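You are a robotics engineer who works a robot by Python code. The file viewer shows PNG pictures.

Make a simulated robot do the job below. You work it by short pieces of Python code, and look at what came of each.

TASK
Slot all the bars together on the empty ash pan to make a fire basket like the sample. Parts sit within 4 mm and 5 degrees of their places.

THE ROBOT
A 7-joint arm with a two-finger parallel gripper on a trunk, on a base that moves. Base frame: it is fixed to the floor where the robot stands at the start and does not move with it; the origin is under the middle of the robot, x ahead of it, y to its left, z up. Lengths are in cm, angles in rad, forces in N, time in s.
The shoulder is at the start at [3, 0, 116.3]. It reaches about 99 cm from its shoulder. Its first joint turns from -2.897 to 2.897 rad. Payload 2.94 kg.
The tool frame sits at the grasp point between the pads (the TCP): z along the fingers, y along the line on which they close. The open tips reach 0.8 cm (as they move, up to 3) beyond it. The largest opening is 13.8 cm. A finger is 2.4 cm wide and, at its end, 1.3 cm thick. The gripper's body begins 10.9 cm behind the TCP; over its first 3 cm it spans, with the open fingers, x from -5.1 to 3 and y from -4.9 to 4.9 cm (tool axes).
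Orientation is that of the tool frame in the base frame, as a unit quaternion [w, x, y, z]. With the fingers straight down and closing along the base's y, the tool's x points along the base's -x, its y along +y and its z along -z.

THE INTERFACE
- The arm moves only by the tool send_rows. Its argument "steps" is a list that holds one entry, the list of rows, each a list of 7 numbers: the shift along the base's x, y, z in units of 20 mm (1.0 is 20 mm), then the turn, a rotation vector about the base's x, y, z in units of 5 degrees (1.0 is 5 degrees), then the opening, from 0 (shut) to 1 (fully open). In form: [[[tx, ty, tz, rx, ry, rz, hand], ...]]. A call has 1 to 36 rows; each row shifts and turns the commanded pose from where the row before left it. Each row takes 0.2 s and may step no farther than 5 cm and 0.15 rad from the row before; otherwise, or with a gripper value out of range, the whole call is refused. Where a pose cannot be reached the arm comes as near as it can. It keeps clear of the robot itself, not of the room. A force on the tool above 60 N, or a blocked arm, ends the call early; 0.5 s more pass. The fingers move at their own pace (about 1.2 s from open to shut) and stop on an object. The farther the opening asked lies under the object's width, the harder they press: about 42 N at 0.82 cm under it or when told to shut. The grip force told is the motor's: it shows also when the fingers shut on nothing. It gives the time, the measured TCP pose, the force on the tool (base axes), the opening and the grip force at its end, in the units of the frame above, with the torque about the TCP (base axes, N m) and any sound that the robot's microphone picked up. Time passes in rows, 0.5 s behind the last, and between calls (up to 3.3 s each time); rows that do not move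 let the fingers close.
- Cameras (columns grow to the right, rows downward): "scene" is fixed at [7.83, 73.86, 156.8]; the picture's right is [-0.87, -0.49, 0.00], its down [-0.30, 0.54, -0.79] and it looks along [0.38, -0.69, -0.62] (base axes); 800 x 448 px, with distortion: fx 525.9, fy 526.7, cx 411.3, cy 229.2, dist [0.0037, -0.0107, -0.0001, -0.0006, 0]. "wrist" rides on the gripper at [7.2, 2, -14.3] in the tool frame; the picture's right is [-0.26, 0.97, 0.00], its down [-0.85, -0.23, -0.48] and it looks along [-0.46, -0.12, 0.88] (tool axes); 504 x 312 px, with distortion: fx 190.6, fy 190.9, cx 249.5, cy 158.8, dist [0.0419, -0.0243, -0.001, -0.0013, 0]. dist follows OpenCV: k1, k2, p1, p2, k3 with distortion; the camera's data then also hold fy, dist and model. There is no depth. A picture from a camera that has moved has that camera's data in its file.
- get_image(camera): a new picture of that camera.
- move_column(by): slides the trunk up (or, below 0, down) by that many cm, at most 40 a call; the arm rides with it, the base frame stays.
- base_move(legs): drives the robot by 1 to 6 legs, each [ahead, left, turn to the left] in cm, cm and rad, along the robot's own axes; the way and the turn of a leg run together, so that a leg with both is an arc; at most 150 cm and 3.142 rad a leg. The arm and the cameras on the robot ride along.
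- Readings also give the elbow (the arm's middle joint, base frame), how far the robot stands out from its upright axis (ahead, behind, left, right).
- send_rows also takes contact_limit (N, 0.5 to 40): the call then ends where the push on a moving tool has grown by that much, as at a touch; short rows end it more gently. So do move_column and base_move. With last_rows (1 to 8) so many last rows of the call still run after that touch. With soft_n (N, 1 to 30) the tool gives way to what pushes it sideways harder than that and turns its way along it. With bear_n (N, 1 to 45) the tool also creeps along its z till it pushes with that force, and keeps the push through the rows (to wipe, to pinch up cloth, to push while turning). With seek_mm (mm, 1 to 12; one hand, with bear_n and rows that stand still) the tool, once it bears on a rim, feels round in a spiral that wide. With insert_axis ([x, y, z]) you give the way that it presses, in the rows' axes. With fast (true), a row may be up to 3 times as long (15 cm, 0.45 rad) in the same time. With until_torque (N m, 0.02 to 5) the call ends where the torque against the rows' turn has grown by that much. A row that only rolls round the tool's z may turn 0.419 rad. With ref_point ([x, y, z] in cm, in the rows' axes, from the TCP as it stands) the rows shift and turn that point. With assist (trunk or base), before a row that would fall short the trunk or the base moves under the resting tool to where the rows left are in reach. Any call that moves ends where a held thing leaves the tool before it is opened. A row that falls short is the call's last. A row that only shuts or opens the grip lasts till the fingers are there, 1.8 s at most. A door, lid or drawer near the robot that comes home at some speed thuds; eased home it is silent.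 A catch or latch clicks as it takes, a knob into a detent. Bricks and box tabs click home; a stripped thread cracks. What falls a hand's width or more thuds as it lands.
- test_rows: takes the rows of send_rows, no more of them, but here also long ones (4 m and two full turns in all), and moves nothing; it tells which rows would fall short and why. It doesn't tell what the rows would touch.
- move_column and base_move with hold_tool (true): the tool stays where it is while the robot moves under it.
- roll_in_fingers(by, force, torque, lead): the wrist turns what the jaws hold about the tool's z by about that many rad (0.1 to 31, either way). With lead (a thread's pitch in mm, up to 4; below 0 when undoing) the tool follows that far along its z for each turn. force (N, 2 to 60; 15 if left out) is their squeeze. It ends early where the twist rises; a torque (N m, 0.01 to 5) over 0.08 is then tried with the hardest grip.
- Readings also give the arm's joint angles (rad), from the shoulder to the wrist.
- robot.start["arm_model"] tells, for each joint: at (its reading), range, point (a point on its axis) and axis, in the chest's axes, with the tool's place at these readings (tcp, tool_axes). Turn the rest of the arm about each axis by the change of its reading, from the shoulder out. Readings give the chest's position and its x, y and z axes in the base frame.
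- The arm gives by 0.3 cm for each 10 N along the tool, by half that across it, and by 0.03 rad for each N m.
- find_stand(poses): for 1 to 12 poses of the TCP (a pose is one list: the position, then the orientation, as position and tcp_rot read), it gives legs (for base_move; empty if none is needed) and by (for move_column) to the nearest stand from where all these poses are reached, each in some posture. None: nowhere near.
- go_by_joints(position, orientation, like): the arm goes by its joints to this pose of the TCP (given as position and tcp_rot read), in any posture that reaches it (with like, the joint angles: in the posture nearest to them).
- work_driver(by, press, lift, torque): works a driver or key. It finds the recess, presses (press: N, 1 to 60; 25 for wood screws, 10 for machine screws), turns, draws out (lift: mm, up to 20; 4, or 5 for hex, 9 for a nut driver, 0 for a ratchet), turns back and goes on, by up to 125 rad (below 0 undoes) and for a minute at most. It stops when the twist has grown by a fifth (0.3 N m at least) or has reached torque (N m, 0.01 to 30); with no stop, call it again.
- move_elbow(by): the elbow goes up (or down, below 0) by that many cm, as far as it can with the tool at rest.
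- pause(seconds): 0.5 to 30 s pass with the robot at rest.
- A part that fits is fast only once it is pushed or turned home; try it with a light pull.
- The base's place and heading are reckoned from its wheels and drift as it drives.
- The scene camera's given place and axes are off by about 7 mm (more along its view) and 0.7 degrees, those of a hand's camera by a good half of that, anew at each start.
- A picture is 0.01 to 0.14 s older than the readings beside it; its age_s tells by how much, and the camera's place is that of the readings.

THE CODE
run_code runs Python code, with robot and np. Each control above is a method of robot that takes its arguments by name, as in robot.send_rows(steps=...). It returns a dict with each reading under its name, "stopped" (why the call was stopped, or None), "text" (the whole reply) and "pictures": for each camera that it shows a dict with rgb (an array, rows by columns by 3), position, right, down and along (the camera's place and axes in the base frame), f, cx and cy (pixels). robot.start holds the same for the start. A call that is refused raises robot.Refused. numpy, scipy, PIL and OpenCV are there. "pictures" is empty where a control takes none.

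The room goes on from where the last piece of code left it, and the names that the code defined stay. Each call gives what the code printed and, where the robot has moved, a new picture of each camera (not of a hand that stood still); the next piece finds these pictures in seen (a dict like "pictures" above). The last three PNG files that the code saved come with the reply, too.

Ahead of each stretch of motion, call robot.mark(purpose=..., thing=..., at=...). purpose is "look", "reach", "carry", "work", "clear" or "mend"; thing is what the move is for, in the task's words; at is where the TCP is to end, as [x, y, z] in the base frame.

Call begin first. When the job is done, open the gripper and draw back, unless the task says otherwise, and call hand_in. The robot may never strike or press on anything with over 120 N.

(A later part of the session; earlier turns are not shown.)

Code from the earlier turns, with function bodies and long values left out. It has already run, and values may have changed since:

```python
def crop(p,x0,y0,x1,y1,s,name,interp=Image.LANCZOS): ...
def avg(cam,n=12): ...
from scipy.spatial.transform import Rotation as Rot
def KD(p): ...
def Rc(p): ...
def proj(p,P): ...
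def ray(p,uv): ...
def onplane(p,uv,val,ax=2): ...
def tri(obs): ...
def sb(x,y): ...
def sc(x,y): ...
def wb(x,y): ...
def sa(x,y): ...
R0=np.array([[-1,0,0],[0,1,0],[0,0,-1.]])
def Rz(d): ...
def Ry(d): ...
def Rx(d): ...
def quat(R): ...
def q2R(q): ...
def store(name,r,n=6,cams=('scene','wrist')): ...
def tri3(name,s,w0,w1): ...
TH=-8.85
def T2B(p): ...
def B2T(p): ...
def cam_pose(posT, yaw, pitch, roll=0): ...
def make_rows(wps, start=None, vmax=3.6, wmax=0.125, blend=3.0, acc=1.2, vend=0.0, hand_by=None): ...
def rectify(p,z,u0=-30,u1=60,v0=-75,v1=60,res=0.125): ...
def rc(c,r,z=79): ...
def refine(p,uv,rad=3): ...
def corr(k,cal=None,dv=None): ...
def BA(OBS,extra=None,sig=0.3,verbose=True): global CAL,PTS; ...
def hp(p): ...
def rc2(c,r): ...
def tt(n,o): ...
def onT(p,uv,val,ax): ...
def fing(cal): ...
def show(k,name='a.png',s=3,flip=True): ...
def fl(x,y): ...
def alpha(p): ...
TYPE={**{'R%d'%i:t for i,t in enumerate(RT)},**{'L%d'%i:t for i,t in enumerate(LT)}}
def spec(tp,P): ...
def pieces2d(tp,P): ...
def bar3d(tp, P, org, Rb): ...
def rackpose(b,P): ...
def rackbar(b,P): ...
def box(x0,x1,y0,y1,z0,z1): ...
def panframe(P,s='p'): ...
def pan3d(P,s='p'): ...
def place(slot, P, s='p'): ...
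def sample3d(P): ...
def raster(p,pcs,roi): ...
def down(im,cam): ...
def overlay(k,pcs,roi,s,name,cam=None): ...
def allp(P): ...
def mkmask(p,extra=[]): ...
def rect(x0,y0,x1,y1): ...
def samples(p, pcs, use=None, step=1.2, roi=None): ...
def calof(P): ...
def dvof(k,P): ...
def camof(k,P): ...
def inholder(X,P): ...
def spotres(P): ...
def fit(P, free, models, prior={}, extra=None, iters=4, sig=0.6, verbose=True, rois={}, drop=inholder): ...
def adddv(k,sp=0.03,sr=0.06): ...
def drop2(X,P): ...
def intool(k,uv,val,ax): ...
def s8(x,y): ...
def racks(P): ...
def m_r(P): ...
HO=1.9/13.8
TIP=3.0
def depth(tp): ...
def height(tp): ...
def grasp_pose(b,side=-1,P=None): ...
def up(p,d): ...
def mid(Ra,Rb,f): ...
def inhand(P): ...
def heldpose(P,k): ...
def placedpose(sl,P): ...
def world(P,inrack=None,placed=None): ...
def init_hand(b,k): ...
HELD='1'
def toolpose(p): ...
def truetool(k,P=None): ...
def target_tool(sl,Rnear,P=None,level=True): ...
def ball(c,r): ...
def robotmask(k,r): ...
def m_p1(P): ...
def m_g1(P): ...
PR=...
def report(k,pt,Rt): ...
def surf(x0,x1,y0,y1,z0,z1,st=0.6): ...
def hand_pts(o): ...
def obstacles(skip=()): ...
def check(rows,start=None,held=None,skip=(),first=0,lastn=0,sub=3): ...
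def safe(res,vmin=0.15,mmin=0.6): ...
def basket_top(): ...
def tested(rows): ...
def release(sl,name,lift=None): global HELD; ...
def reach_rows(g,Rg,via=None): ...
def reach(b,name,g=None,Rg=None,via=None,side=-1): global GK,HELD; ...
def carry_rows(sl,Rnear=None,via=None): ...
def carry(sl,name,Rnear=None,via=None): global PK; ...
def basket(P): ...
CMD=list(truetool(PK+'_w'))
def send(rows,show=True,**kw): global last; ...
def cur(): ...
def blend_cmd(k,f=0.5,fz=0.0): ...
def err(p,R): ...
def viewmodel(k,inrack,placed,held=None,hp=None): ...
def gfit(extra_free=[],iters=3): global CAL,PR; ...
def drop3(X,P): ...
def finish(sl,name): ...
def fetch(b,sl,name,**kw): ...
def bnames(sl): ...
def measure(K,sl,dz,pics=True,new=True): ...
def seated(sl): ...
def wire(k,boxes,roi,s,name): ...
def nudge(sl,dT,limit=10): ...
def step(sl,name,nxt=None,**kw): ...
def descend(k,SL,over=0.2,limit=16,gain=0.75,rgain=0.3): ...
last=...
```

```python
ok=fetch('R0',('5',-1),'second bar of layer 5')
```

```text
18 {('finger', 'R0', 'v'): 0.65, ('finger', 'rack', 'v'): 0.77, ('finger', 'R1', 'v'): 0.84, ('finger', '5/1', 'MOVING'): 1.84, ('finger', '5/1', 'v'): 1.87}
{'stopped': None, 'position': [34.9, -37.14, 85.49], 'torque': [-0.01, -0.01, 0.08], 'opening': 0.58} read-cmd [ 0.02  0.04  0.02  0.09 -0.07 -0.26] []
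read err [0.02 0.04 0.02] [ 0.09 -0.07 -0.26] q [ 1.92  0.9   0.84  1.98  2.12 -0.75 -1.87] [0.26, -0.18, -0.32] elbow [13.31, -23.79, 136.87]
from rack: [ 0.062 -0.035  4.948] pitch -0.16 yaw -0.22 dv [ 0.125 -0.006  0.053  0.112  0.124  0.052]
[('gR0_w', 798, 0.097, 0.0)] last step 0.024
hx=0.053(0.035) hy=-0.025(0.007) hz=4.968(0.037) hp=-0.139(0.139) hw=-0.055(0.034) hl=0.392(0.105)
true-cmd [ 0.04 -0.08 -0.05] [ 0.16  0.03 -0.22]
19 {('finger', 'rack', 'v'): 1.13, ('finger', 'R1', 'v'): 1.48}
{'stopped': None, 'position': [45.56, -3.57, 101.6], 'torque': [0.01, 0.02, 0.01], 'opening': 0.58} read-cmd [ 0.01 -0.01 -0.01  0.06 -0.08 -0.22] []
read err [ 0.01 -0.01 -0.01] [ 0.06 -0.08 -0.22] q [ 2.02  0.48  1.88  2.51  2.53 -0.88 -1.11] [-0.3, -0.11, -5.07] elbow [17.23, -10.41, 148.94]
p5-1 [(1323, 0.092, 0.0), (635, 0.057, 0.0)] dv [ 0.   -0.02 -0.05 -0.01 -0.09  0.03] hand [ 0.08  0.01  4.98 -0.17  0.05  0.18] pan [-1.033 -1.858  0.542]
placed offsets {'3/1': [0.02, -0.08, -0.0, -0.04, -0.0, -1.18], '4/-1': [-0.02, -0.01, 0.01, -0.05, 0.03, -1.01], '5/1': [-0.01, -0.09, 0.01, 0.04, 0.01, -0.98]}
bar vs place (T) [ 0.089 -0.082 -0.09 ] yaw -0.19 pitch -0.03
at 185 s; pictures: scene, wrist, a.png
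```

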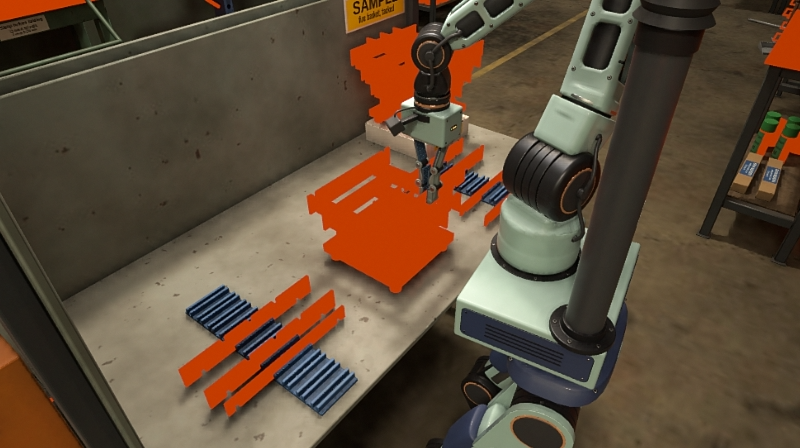

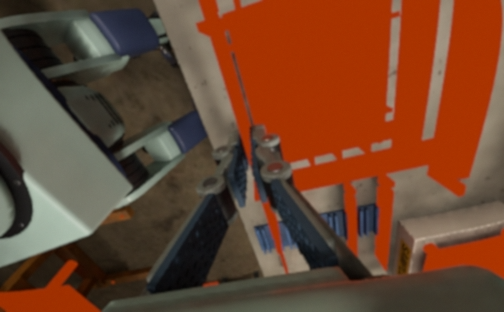

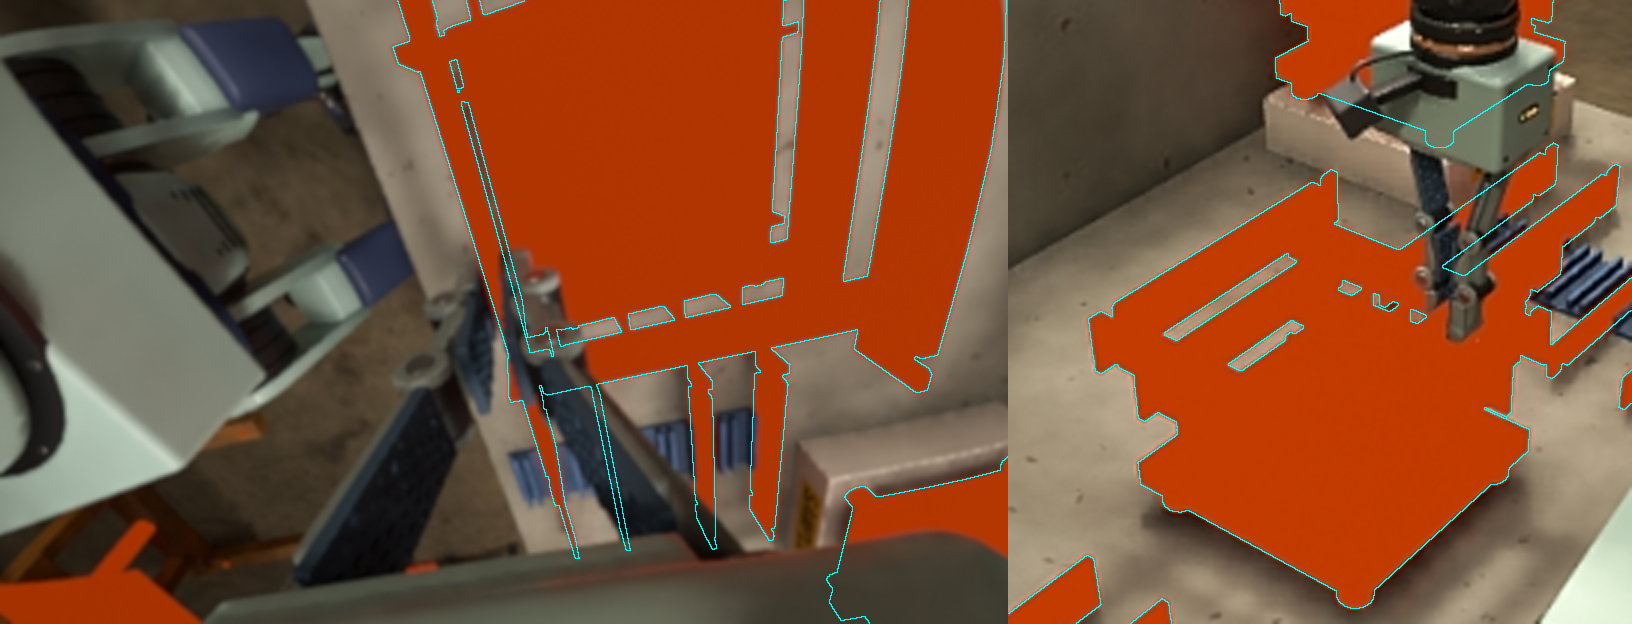

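```python
step(('5',-1),'second bar of layer 5')
def tilt_grasp(b,tilt,off=0.,dep=2.2):
    o,Rb=rackpose(b,PR); Q=Rz(TH+PR[b[0]+'y']); R=Q@Rx(-tilt)@Rz(-90)@R0
    tip=o+Q@[0,off,height(TYPE[b])-dep]; return tip-TIP*R[:,2],R
p,R,_=cur()
for tilt,off in ((20,0),(25,0),(30,0),(25,1),(30,1),(35,0)):
    g,Rg=tilt_grasp('R8',tilt,off)
    rows=make_rows([(g,Rg,HO)],start=(g-9*Rg[:,2],Rg,HO)); a=check(rows,start=(g-9*Rg[:,2],Rg,HO))
    rows=make_rows([(up(g,6),Rg,HO)],start=(g,Rg,HO)); b=check(rows,start=(g,Rg,HO))
    print(tilt,off,B2T(g),Rg[:,2]@Rz(TH),'\n  in',a,'\n  up',b)
```

```text
true-cmd [ 0.02 -0.11 -0.08] [ 0.   -0.14 -0.07]
{'stopped': None, 'position': [45.67, -3.43, 98.55], 'torque': [0.08, 0.08, 0.0], 'opening': 0.58} read-cmd [ 0.14  0.08  0.16 -0.05  0.05 -0.12] []
read err [ 0.14  0.18 -0.08] [-0.07 -0.06 -0.18] q [ 1.86  0.42  1.68  2.55  2.5  -0.74 -1.1 ] mean force [-1.43, -0.9, 3.63] [-2.6, -1.8, 3.8]
d5-1 [(1241, 0.075, 0.0), (589, 0.056, 0.0)] dv [-0.    0.01  0.01 -0.03 -0.06  0.03] hand [ 0.08  0.01  5.01 -0.11  0.07  0.05] pan [-1.038 -1.853  0.567]
placed offsets {'3/1': [0.02, -0.09, 0.0, -0.04, -0.01, -1.2], '4/-1': [0.01, -0.04, -0.0, 0.04, 0.03, -1.1], '5/1': [-0.02, -0.08, 0.01, 0.0, 0.01, -0.91]}
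bar vs place (T) [ 0.035  0.03  -0.137] yaw -0.29 pitch 0.04
NOT SEATED ('5', -1)
20 0 [ 11.278 -35.598  85.487] [ 0.003 -0.342 -0.94 ] 
  in {('finger', 'rack', 'v'): 0.56, ('finger', 'R8', 'MOVING'): 0.65, ('finger', 'R8', 'v'): 0.65, ('finger', 'rack', 'MOVING'): 1.0, ('body', 'sample', 'MOVING'): 1.47, ('body', 'sample', 'v'): 1.49, ('finger', 'block', 'v'): 2.46} 
  up {('body', 'sample', 'v'): 0.0, ('finger', 'R8', 'v'): 0.65, ('finger', 'rack', 'v'): 0.85, ('finger', 'block', 'v'): 2.46}
25 0 [ 11.276 -35.357  85.386] [ 0.004 -0.423 -0.906] 
  in {('finger', 'rack', 'v'): 0.46, ('finger', 'R8', 'MOVING'): 0.65, ('finger', 'R8', 'v'): 0.65, ('finger', 'rack', 'MOVING'): 0.89, ('finger', 'block', 'v'): 2.48} 
  up {('finger', 'R8', 'v'): 0.65, ('finger', 'rack', 'v'): 0.76, ('body', 'sample', 'v'): 0.78, ('finger', 'block', 'v'): 2.48}
30 0 [ 11.274 -35.124  85.266] [ 0.004 -0.5   -0.866] 
  in {('finger', 'rack', 'v'): 0.37, ('finger', 'rack', 'MOVING'): 0.64, ('finger', 'R8', 'MOVING'): 0.65, ('finger', 'R8', 'v'): 0.65, ('cam', '5/1', 'MOVING'): 1.64, ('cam', '5/1', 'v'): 1.64, ('finger', 'block', 'v'): 2.5} 
  up {('finger', 'R8', 'v'): 0.65, ('finger', 'rack', 'v'): 0.66, ('body', 'sample', 'v'): 1.91, ('finger', 'block', 'v'): 2.5}
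25 1 [ 11.267 -34.357  85.386] [ 0.004 -0.423 -0.906] 
  in {('finger', 'rack', 'v'): 0.46, ('finger', 'R8', 'MOVING'): 0.65, ('finger', 'R8', 'v'): 0.65, ('finger', 'rack', 'MOVING'): 0.89, ('cam', '5/1', 'MOVING'): 2.44} 
  up {('finger', 'R8', 'v'): 0.65, ('finger', 'rack', 'v'): 0.76, ('body', 'sample', 'v'): 1.59}
30 1 [ 11.265 -34.125  85.266] [ 0.004 -0.5   -0.866] 
  in {('finger', 'rack', 'v'): 0.37, ('finger', 'rack', 'MOVING'): 0.64, ('finger', 'R8', 'MOVING'): 0.65, ('finger', 'R8', 'v'): 0.65, ('cam', '5/1', 'MOVING'): 1.43, ('cam', '5/1', 'v'): 1.46} 
  up {('finger', 'R8', 'v'): 0.65, ('finger', 'rack', 'v'): 0.66, ('cam', '5/1', 'v'): 1.94}
35 0 [ 11.272 -34.904  85.125] [ 0.005 -0.574 -0.819] 
  in {('finger', 'rack', 'v'): 0.28, ('finger', 'rack', 'MOVING'): 0.54, ('finger', 'R8', 'MOVING'): 0.65, ('finger', 'R8', 'v'): 0.65, ('cam', '5/1', 'MOVING'): 1.39, ('cam', '5/1', 'v'): 1.4} 
  up {('finger', 'rack', 'v'): 0.58, ('finger', 'R8', 'v'): 0.65, ('cam', '5/1', 'v'): 1.88}
at 187 s; pictures: scene, wrist, a.png
```

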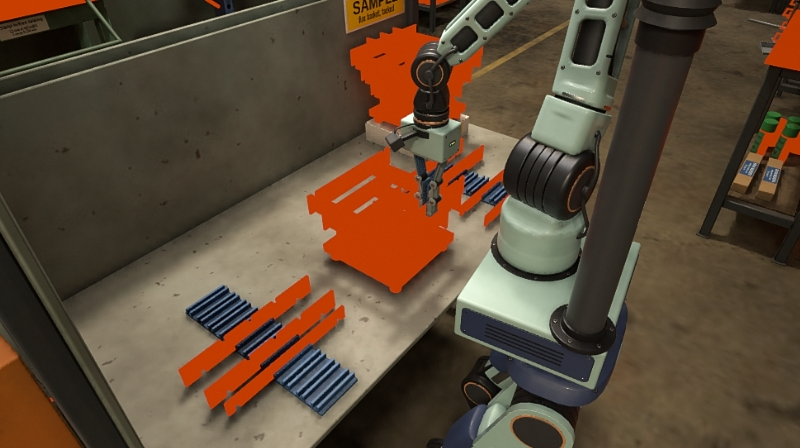

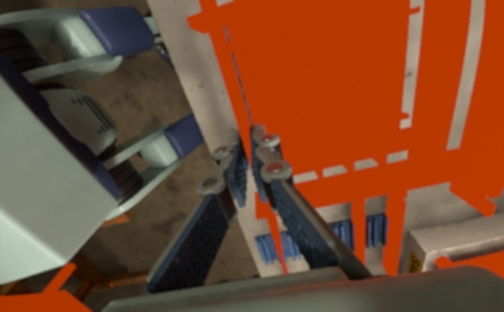

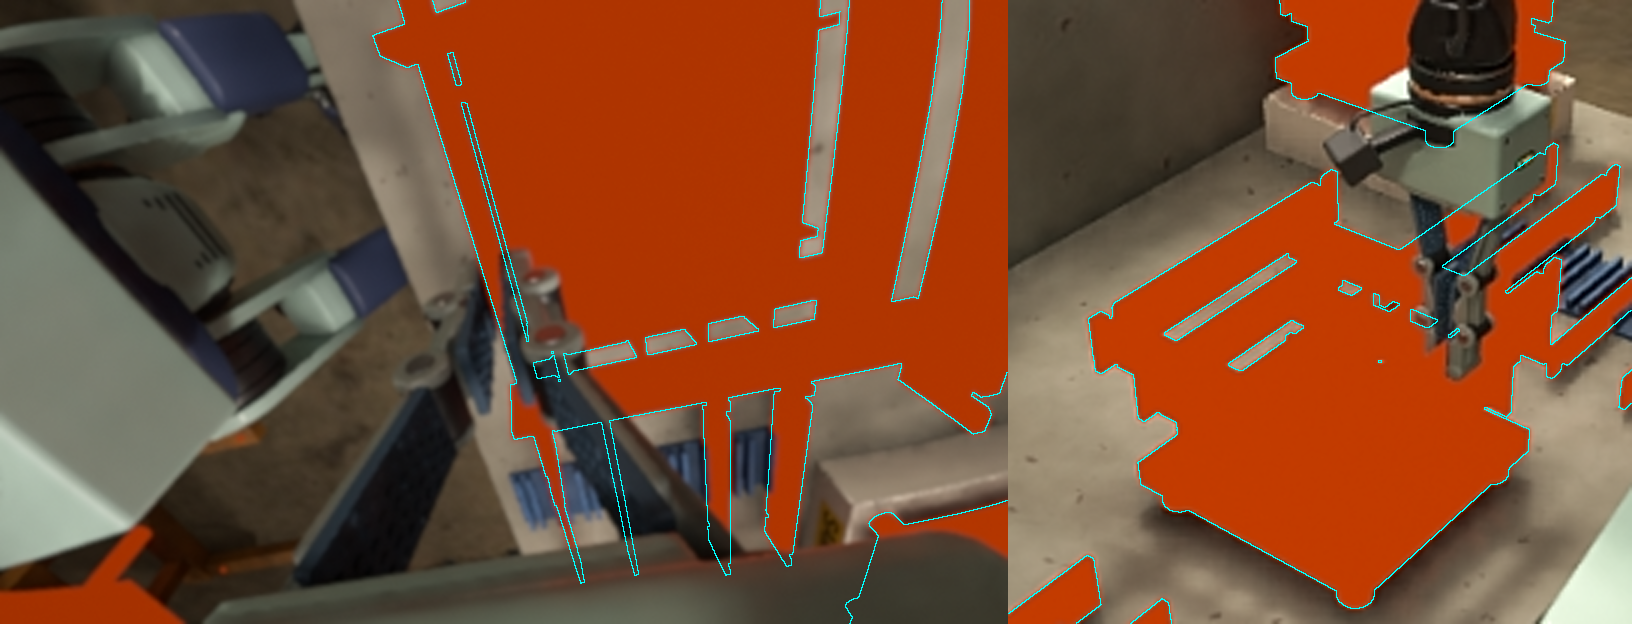

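```python
def seated(sl):
    o,Rb=heldpose(PR,'d%s%d_w'%sl); o2,R2=place(sl,PR); d=o-o2
    fz=(last.get('mean force') or last['contact_force'])[2]
    ok=-0.25<d[2]<0.13 and np.abs(d[:2]).max()<0.2 and abs(Rb[2,0])<0.01 and fz>-3.0 and 0.45<last['opening']<0.7
    print('SEATED' if ok else 'NOT SEATED',sl); return ok
if seated(('5',-1)):
    finish(('5',-1),'second bar of layer 5')
    ok=reach('R6','first bar of layer 6')
    if ok:
        blend_cmd(GK+'_w',0.3,0.3)
        RCW=Rz(TH-180)@R0
        rows,pt,Rt=carry_rows(('6',1),RCW); print(len(rows),check(rows,held=HELD),tested(rows)); print(B2T(cur()[0]+np.cumsum(np.array(rows)[:,:3],0)*2))
```

```text
SEATED ('5', -1)
true-cmd [ 0.02 -0.07  0.13] [ 0.01  0.01 -0.18]
{'stopped': None, 'position': [45.47, -3.54, 102.91], 'torque': [0.03, 0.02, -0.02], 'opening': 1.89} read-cmd [-0.05 -0.01  0.05 -0.05  0.04 -0.01] []
17 {('finger', 'R6', 'v'): 0.65, ('finger', 'rack', 'v'): 0.77, ('finger', '5/-1', 'MOVING'): 1.85, ('finger', '5/-1', 'v'): 1.88}
{'stopped': None, 'position': [55.58, -40.14, 85.67], 'torque': [-0.02, 0.02, 0.08], 'opening': 0.58} read-cmd [-0.04  0.07  0.2  -0.01  0.16 -0.1 ] []
read err [-0.04  0.07  0.2 ] [-0.01  0.16 -0.1 ] q [ 1.5   1.18  0.97  1.48  2.07 -1.06 -1.7 ] [0.19, 0.17, -0.14] elbow [26.19, -28.77, 128.34]
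from rack: [-0.147  0.024  5.084] pitch 0.07 yaw -0.08 dv [-0.088  0.032 -0.133  0.033 -0.034 -0.006]
[('gR6_w', 1153, 0.094, 0.0)] last step 0.014
hx=-0.138(0.036) hy=-0.009(0.007) hz=5.106(0.037) hp=0.144(0.137) hw=0.001(0.031) hl=0.136(0.102)
true-cmd [-0.01  0.15  0.08] [-0.08  0.12 -0.08]
22 {('finger', 'rack', 'v'): 1.18} True
[[  4.299 -36.641  86.656]
 [  4.299 -36.641  88.984]
 [  4.298 -36.634  92.474]
 [  4.238 -36.106  95.87 ]
 [  4.101 -34.924  99.148]
 [  3.962 -33.717 102.421]
 [  3.816 -32.45  105.608]
 [  3.522 -29.9   106.937]
 [  3.124 -26.441 106.951]
 [  2.724 -22.973 106.951]
 [  2.324 -19.504 106.951]
 [  1.924 -16.036 106.951]
 [  1.524 -12.567 106.951]
 [  1.124  -9.099 106.951]
 [  0.725  -5.63  106.951]
 [  0.325  -2.162 106.951]
 [ -0.075   1.307 106.951]
 [ -0.475   4.775 106.951]
 [ -0.831   7.867 106.863]
 [ -0.978   9.144 105.821]
 [ -0.997   9.304 104.527]
 [ -0.998   9.31  103.951]]
at 194 s; pictures: scene, wrist
```

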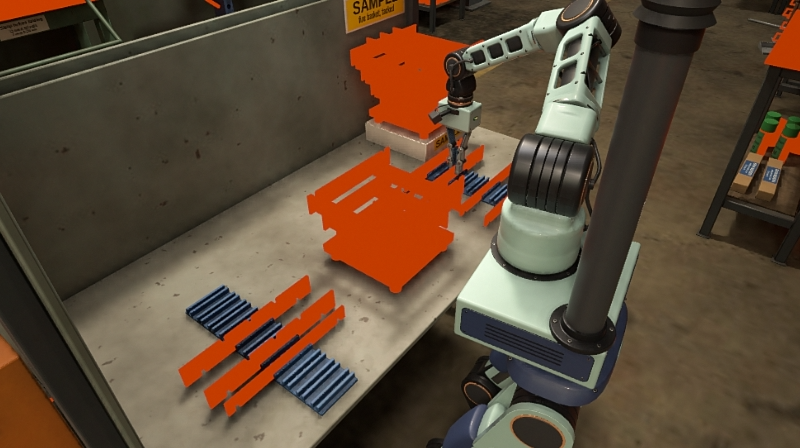

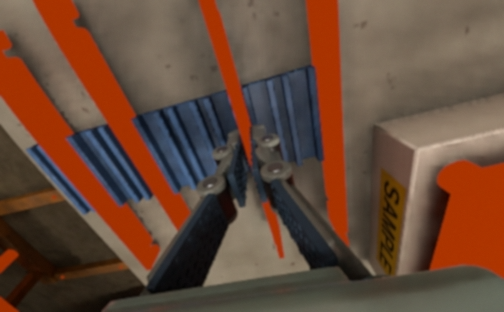

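```python
ok=carry(('6',1),'first bar of layer 6',RCW)
```

```text
22 {('finger', 'rack', 'v'): 1.18}
{'stopped': None, 'position': [57.56, 6.15, 103.92], 'torque': [0.01, 0.0, 0.01], 'opening': 0.58} read-cmd [ 0.1   0.11 -0.03 -0.36  0.28  0.02] []
read err [ 0.1   0.11 -0.03] [-0.36  0.28  0.02] q [ 1.16  0.5   1.43  2.16  2.53 -1.    0.76] [-0.09, -0.02, -6.02] elbow [31.2, -9.85, 147.67]
p61 [(1455, 0.115, 0.015), (627, 0.089, 0.0)] dv [-0.05 -0.05 -0.13 -0.16  0.04  0.06] hand [-0.13  0.01  5.05  0.04 -0.    0.13] pan [-1.008 -1.833  0.547]
placed offsets {'4/-1': [-0.02, -0.07, -0.0, 0.05, 0.0, -1.09]}
bar vs place (T) [-0.05  -0.038 -0.119] yaw 0.10 pitch -0.29
at 199 s; pictures: scene, wrist, a.png
```

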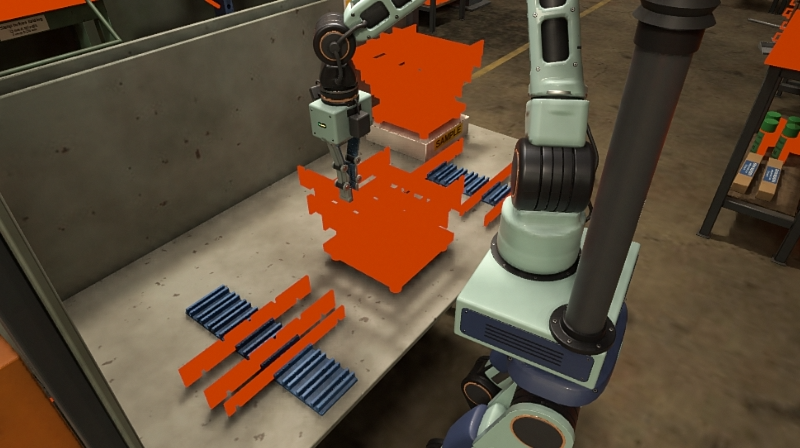

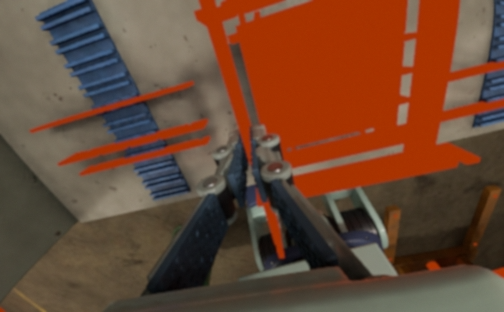

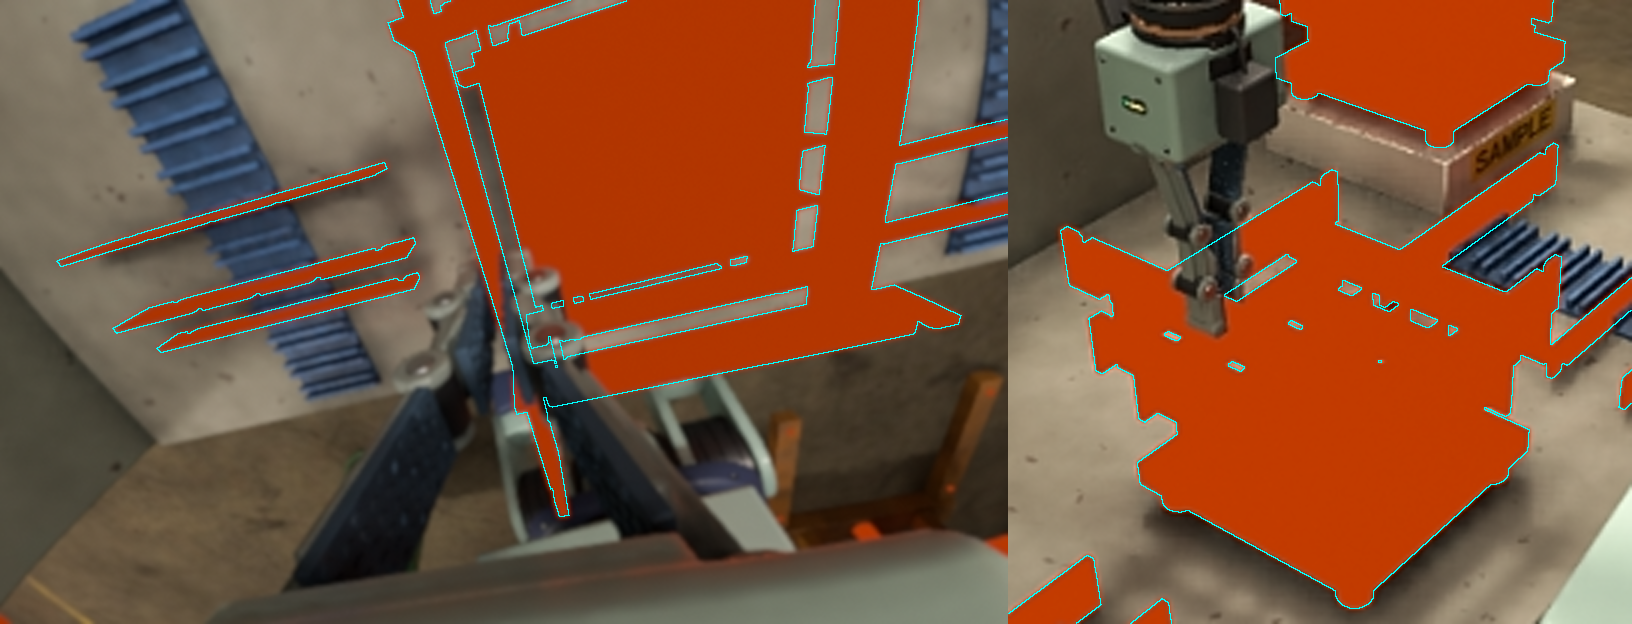

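```python
step(('6',1),'first bar of layer 6')
if HELD is None:
    g8,R8=tilt_grasp('R8',27,0.3,2.0); p,R,_=cur()
    A=T2B([6.5,-17,p[2]+0.5]); pre=g8-11*R8[:,2]
    via8=[(A,mid(R,R8,0.7),HO),(pre,R8,HO),(g8,R8,HO)]
    rows=reach_rows(g8,R8,via8); print(len(rows),check(rows),tested(rows)); print(B2T(p+np.cumsum(np.array(rows)[:,:3],0)*2))
```

```text
true-cmd [-0.01  0.04 -0.17] [-0.44  0.18  0.08]
{'stopped': None, 'position': [57.52, 6.09, 100.91], 'torque': [0.02, 0.09, 0.05], 'opening': 0.58} read-cmd [ 0.05  0.05  0.25 -0.12  0.05  0.05] []
read err [0.05 0.   0.01] [0.01 0.06 0.04] q [ 1.09  0.54  1.34  2.2   2.47 -0.93  0.8 ] mean force [-0.61, -0.67, 4.82] [-0.3, -0.9, 5.5]
d61 [(1526, 0.101, 0.001), (589, 0.088, 0.0)] dv [ 0.1  -0.06 -0.1  -0.11 -0.11  0.04] hand [-0.12  0.01  5.05 -0.17  0.06  0.16] pan [-1.019 -1.817  0.571]
placed offsets {'3/-1': [0.0, 0.04, 0.0, -0.14, 0.06, 1.08], '4/-1': [-0.02, -0.08, -0.0, 0.04, 0.0, -0.87], '5/-1': [-0.09, -0.01, 0.02, -0.05, 0.14, -0.39]}
bar vs place (T) [-0.057 -0.056 -0.038] yaw 0.10 pitch -0.23
SEATED ('6', 1)
true-cmd [-0.09  0.    0.2 ] [-0.2  -0.01  0.19]
{'stopped': None, 'position': [57.43, 6.11, 105.08], 'torque': [-0.01, -0.02, 0.01], 'opening': 1.86} read-cmd [ 0.01  0.05  0.03  0.02 -0.18 -0.06] []
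20 {('finger', 'rack', 'v'): 0.62, ('finger', 'R8', 'v'): 0.65, ('finger', 'R8', 'MOVING'): 0.65, ('finger', 'rack', 'MOVING'): 0.97, ('finger', '6/1', 'MOVING'): 1.76, ('finger', '6/1', 'v'): 1.82, ('cam', '5/1', 'MOVING'): 2.36} True
[[ -0.759   8.36  105.064]
 [ -0.215   6.459 105.1  ]
 [  0.602   3.606 105.154]
 [  1.418   0.754 105.208]
 [  2.235  -2.099 105.262]
 [  3.051  -4.952 105.317]
 [  3.868  -7.804 105.371]
 [  4.684 -10.657 105.425]
 [  5.501 -13.509 105.479]
 [  6.33  -16.349 105.365]
 [  7.259 -19.079 103.904]
 [  8.235 -21.759 101.801]
 [  9.211 -24.438  99.693]
 [ 10.188 -27.117  97.586]
 [ 11.032 -29.649  95.333]
 [ 11.241 -31.474  92.386]
 [ 11.254 -32.95   89.49 ]
 [ 11.264 -34.023  87.384]
 [ 11.27  -34.694  86.067]
 [ 11.273 -34.963  85.541]]
at 204 s; pictures: scene, wrist, a.png
```

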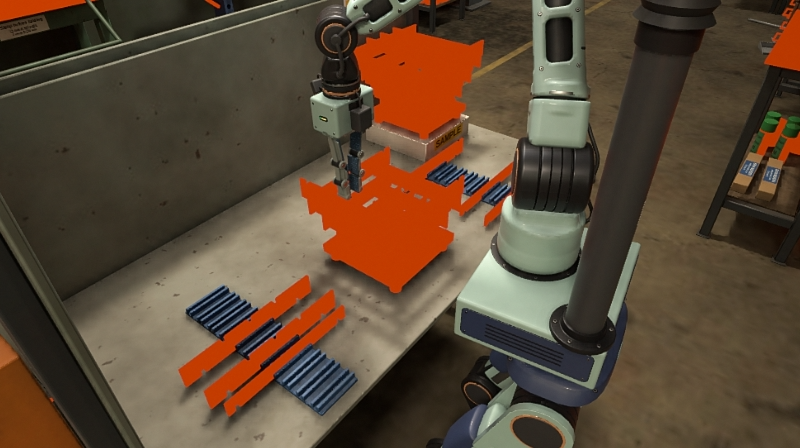

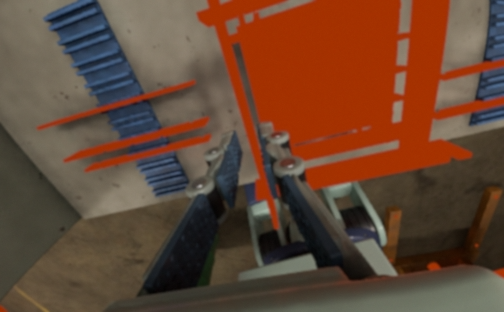

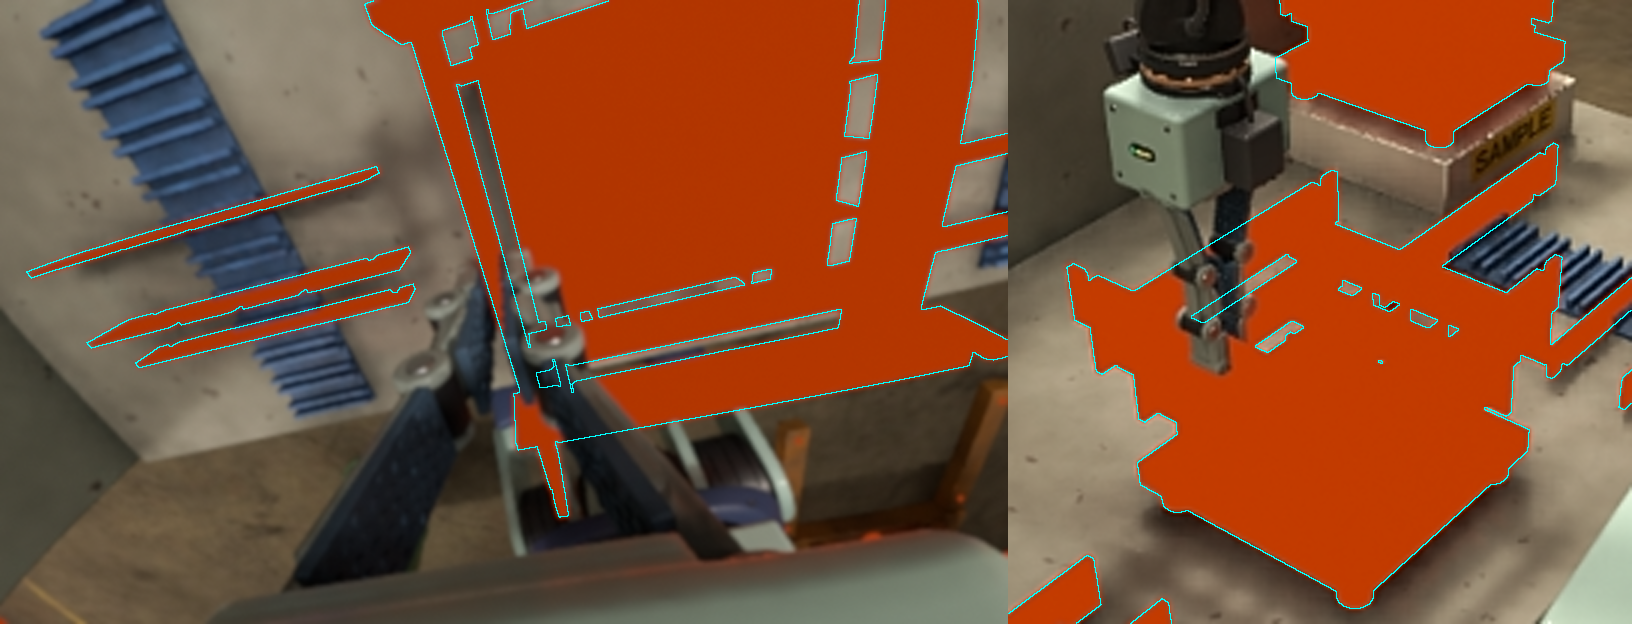

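```python
ok=reach('R8','second bar of layer 6',g=g8,Rg=R8,via=via8)
if ok:
    blend_cmd(GK+'_w',0.3,0.3)
    def via(p,R,pt,Rt,zt):
        q=B2T(p); return [(T2B(q+[0,0.3,4.5]),R,0),(T2B([q[0]-5.5,q[1]+3,q[2]+13]),mid(R,Rt,0.04),0),(T2B([q[0]-8,q[1]+6.5,zt]),mid(R,Rt,0.25),0)]
    rows,pt,Rt=carry_rows(('6',-1),RCW,via); print(len(rows),check(rows,held=HELD),tested(rows)); print(B2T(cur()[0]+np.cumsum(np.array(rows)[:,:3],0)*2))
    overlay(GK+'_w',bar3d(HELD,PR,*heldpose(PR,GK+'_w'))+world(PR),(0,0,504,312),3,'a.png',camof(GK+'_w',PR))
```

```text
20 {('finger', 'rack', 'v'): 0.62, ('finger', 'R8', 'v'): 0.65, ('finger', 'R8', 'MOVING'): 0.65, ('finger', 'rack', 'MOVING'): 0.97, ('finger', '6/1', 'MOVING'): 1.76, ('finger', '6/1', 'v'): 1.82, ('cam', '5/1', 'MOVING'): 2.36}
{'stopped': None, 'position': [62.88, -39.55, 85.54], 'torque': [-0.04, 0.03, -0.01], 'opening': 0.6} read-cmd [ 0.11  0.05 -0.    0.09 -0.05 -0.25] []
read err [ 0.11  0.05 -0.  ] [ 0.09 -0.05 -0.25] q [ 1.26  1.21  0.96  1.58  1.49 -1.17 -1.1 ] [0.19, -0.05, -0.08] elbow [34.48, -26.66, 127.54]
from rack: [ 0.79  -0.054  5.251] pitch 26.84 yaw -0.25 dv [-0.071  0.087 -0.049  0.103  0.022  0.007]
[('gR8_w', 691, 0.114, 0.0)] last step 0.03
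hx=0.781(0.048) hy=0.000(0.011) hz=5.248(0.046) hp=26.810(0.144) hw=0.051(0.072) hl=-0.050(0.107)
true-cmd [ 0.05  0.   -0.03] [ 0.16 -0.15 -0.25]
21 {('finger', 'rack', 'v'): 0.99, ('bar', 'rack', 'MOVING'): 1.42, ('body', 'sample', 'MOVING'): 2.11} True
[[ 11.287 -34.886  86.666]
 [ 11.215 -34.708  88.911]
 [ 10.066 -34.063  91.908]
 [  8.28  -33.185  94.678]
 [  6.513 -32.296  97.455]
 [  5.259 -31.214 100.396]
 [  4.379 -29.991 103.458]
 [  3.54  -28.746 106.344]
 [  3.096 -27.287 107.278]
 [  2.841 -25.726 107.282]
 [  2.587 -24.164 107.282]
 [  2.332 -22.602 107.282]
 [  2.078 -21.04  107.282]
 [  1.823 -19.478 107.282]
 [  1.569 -17.916 107.282]
 [  1.315 -16.354 107.282]
 [  1.06  -14.793 107.282]
 [  0.841 -13.449 107.09 ]
 [  0.768 -13.002 105.791]
 [  0.762 -12.965 104.449]
 [  0.762 -12.964 103.882]]
at 209 s; pictures: scene, wrist, a.png
```

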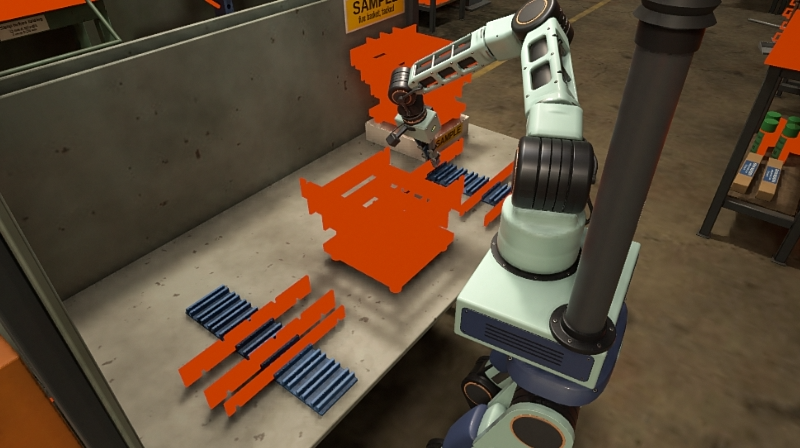

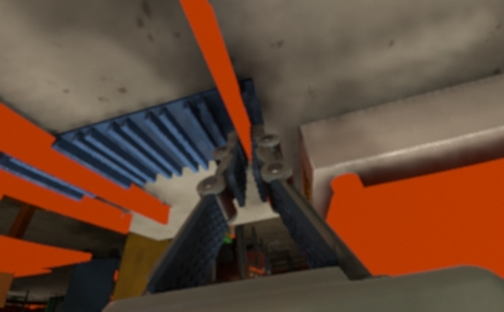

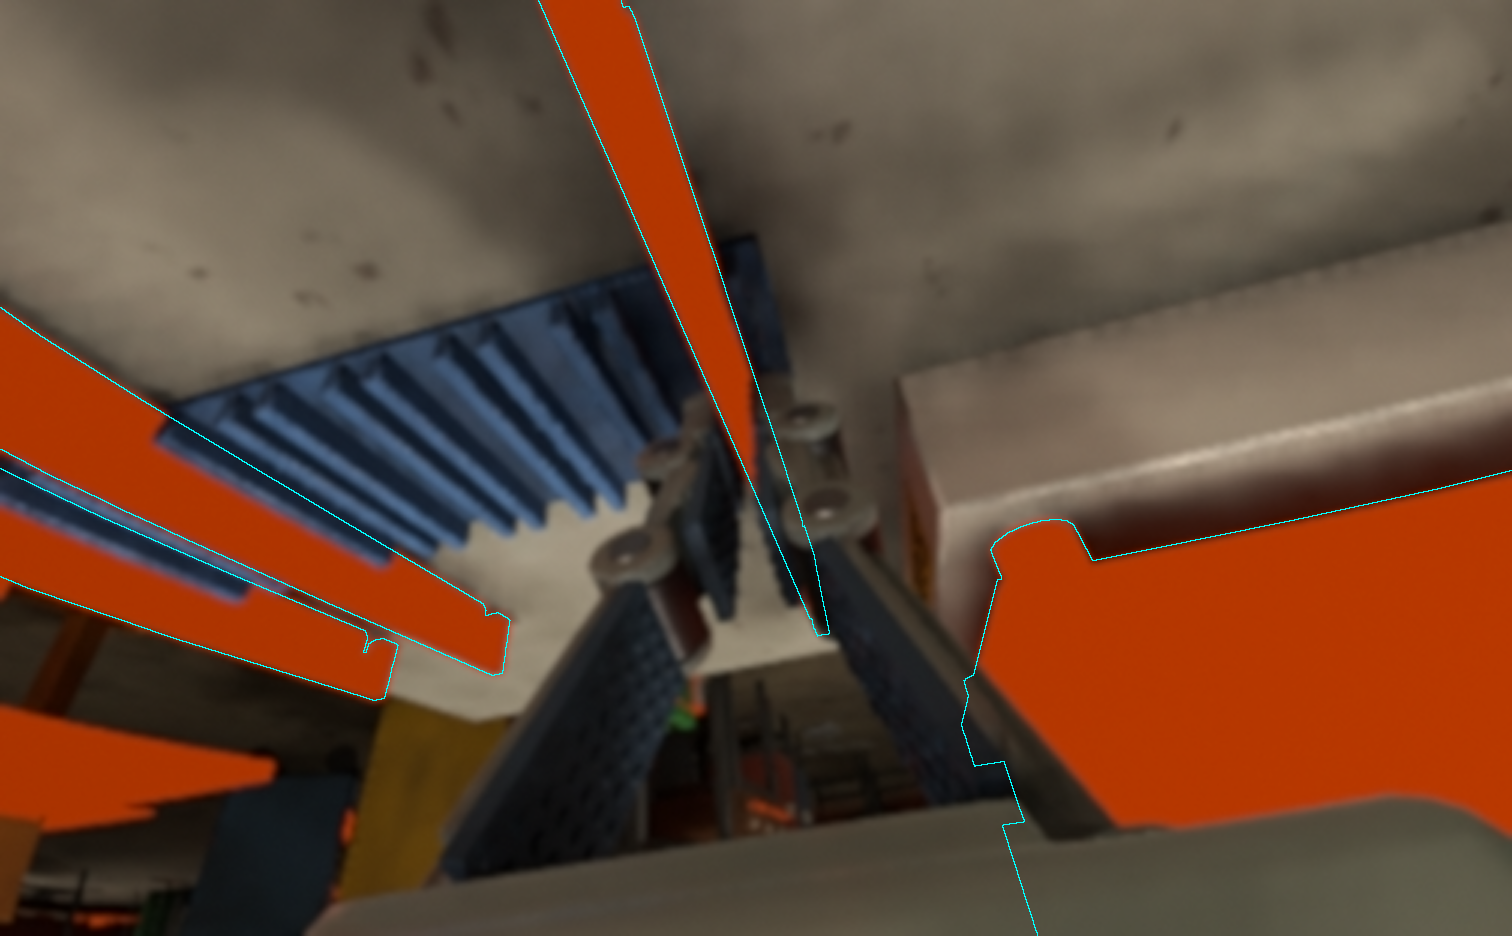

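```python
ok=carry(('6',-1),'second bar of layer 6',RCW,via)
if ok: measure(PK,('6',-1),3.0,True,False)
```

```text
21 {('finger', 'rack', 'v'): 0.99, ('bar', 'rack', 'MOVING'): 1.42, ('body', 'sample', 'MOVING'): 2.11}
{'stopped': None, 'position': [55.96, -15.93, 103.66], 'torque': [-0.02, -0.11, 0.0], 'opening': 0.6} read-cmd [ 0.15  0.32 -0.22 -0.04  0.09 -0.03] []
read err [ 0.15  0.32 -0.22] [-0.04  0.09 -0.03] q [ 1.15  0.81  1.05  1.64  2.49 -1.61  0.22] [0.68, 0.4, -6.01] elbow [34.58, -19.02, 140.43]
p6-1 [(920, 0.095, 0.021), (902, 0.063, 0.0)] dv [ 0.06 -0.01 -0.1   0.01 -0.03 -0.06] hand [ 0.78  0.01  5.18 26.85 -0.04 -0.02] pan [-1.024 -1.84   0.568]
bar vs place (T) [ 0.035  0.112 -0.193] yaw 0.00 pitch -0.00
p6-1 [(917, 0.088, 0.022), (901, 0.065, 0.0)] dv [ 0.07 -0.02 -0.09  0.   -0.03 -0.05] hand [ 0.79  0.    5.19 26.9  -0.03 -0.03] pan [-1.023 -1.856  0.56 ]
bar vs place (T) [ 0.045  0.112 -0.193] yaw 0.02 pitch 0.06
at 213 s; pictures: scene, wrist, a.png
```

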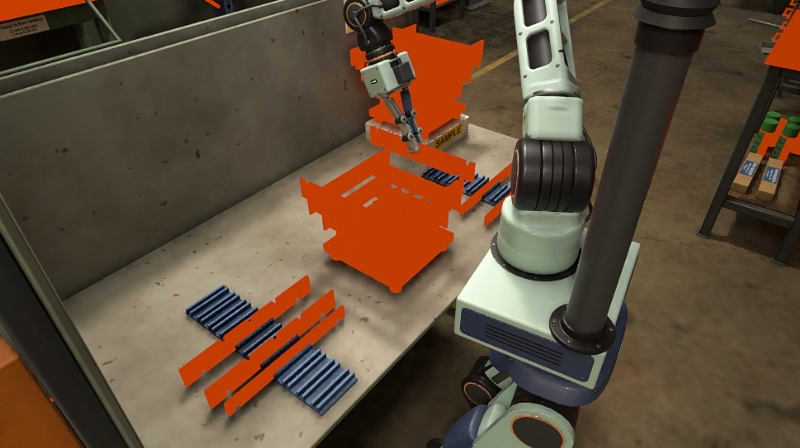

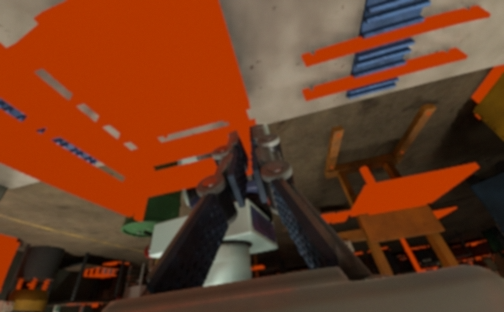

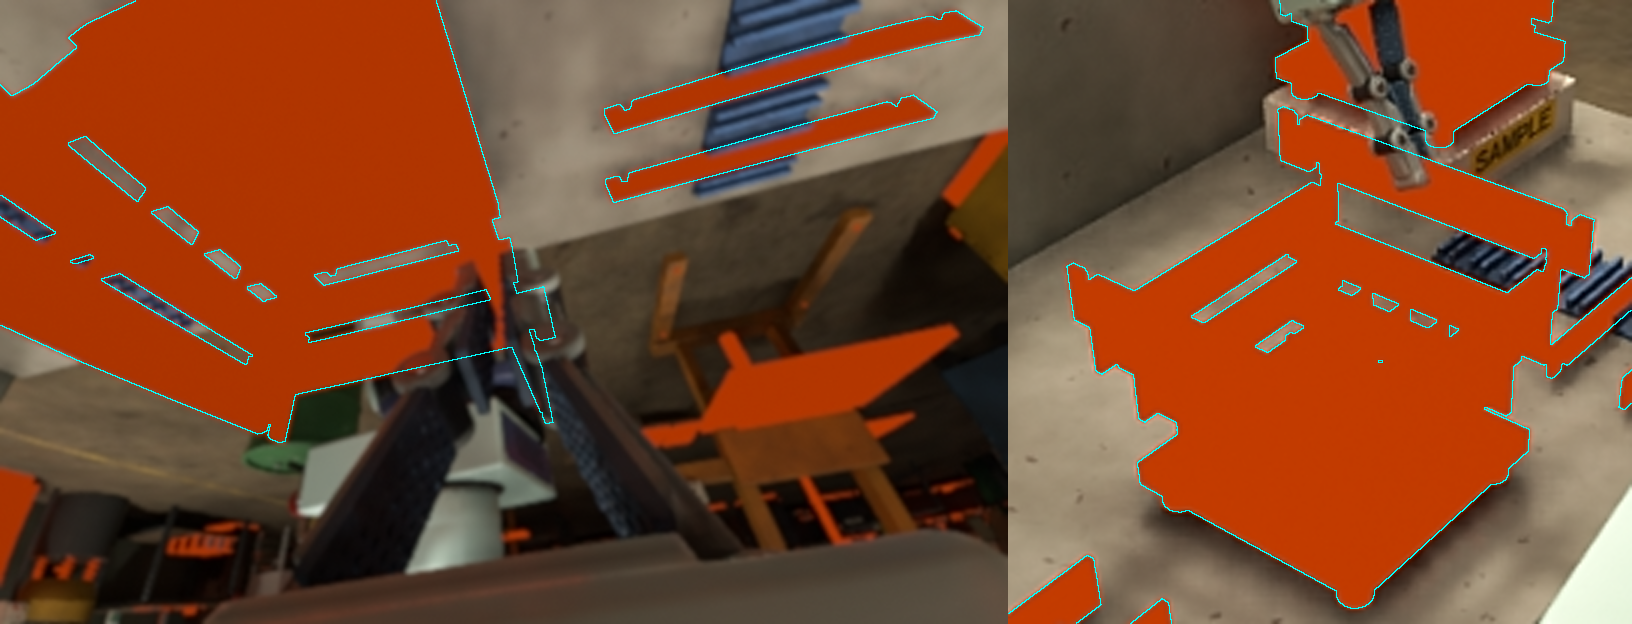

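```python
step(('6',-1),'second bar of layer 6',('L6',('7',1),'first bar of layer 7'))
```

```text
true-cmd [ 0.01  0.06 -0.24] [ 0.2   0.03 -0.06]
{'stopped': None, 'position': [55.85, -16.22, 100.92], 'torque': [-0.04, 0.0, -0.01], 'opening': 0.6} read-cmd [ 0.12  0.09  0.33  0.02  0.19 -0.02] []
read err [0.12 0.05 0.09] [-0.    0.12  0.06] q [ 1.13  0.85  1.02  1.66  2.46 -1.56  0.23] mean force [-2.02, -0.41, 5.32] [-1.9, -0.5, 5.5]
d6-1 [(944, 0.097, 0.001), (804, 0.066, 0.0)] dv [-0.   -0.02 -0.15 -0.06  0.03  0.05] hand [ 0.77  0.02  5.23 27.07  0.04 -0.03] pan [-1.026 -1.859  0.549]
bar vs place (T) [-0.016  0.007 -0.026] yaw 0.05 pitch 0.00
SEATED ('6', -1)
true-cmd [0.02 0.05 0.24] [0.01 0.24 0.03]
{'stopped': None, 'position': [55.72, -16.25, 105.12], 'torque': [0.02, 0.02, -0.01], 'opening': 1.88} read-cmd [-0.02  0.01  0.07  0.17 -0.16  0.04] []
21 {('finger', 'L6', 'v'): 0.65, ('finger', 'rack', 'v'): 0.78, ('finger', '6/-1', 'MOVING'): 1.59, ('finger', '6/-1', 'v'): 1.62, ('finger', '6/1', 'MOVING'): 1.98}
{'stopped': None, 'position': [65.79, 28.89, 85.35], 'torque': [0.03, -0.05, 0.0], 'opening': 0.58} read-cmd [ 0.07  0.04 -0.13 -0.06 -0.25 -0.05] []
read err [ 0.07  0.04 -0.13] [-0.06 -0.25 -0.05] q [ 0.25  1.18  1.09  1.75  1.91 -1.05 -0.11] [0.26, -0.09, 0.19] elbow [54.76, -0.38, 128.51]
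from rack: [0.093 0.064 4.815] pitch 0.26 yaw 0.07 dv [-0.09   0.045 -0.091 -0.158  0.197  0.066]
[('gL6_w', 698, 0.092, 0.0)] last step 0.024
hx=0.097(0.032) hy=0.015(0.007) hz=4.778(0.038) hp=0.267(0.129) hw=-0.016(0.029) hl=-0.420(0.104)
true-cmd [-0.06 -0.07 -0.18] [-0.26  0.    0.07]
20 {('finger', 'rack', 'v'): 1.1}
{'stopped': None, 'position': [67.92, -6.68, 105.75], 'torque': [-0.04, 0.02, -0.03], 'opening': 0.58} read-cmd [ 0.26  0.16 -0.07  0.17 -0.18 -0.12] []
read err [ 0.26  0.16 -0.07] [ 0.17 -0.18 -0.12] q [ 1.17  0.99  1.52  1.74  2.14 -1.44 -0.91] [0.37, -0.02, -5.7] elbow [36.01, -21.56, 136.13]
p71 [(1555, 0.109, 0.009), (999, 0.065, 0.0)] dv [ 0.03 -0.03 -0.03  0.04 -0.13 -0.1 ] hand [ 0.12 -0.01  4.88  0.05  0.    0.2 ] pan [-1.007 -1.856  0.552]
bar vs place (T) [ 0.105  0.086 -0.141] yaw -0.02 pitch 0.01
at 228 s; pictures: scene, wrist, a.png
```

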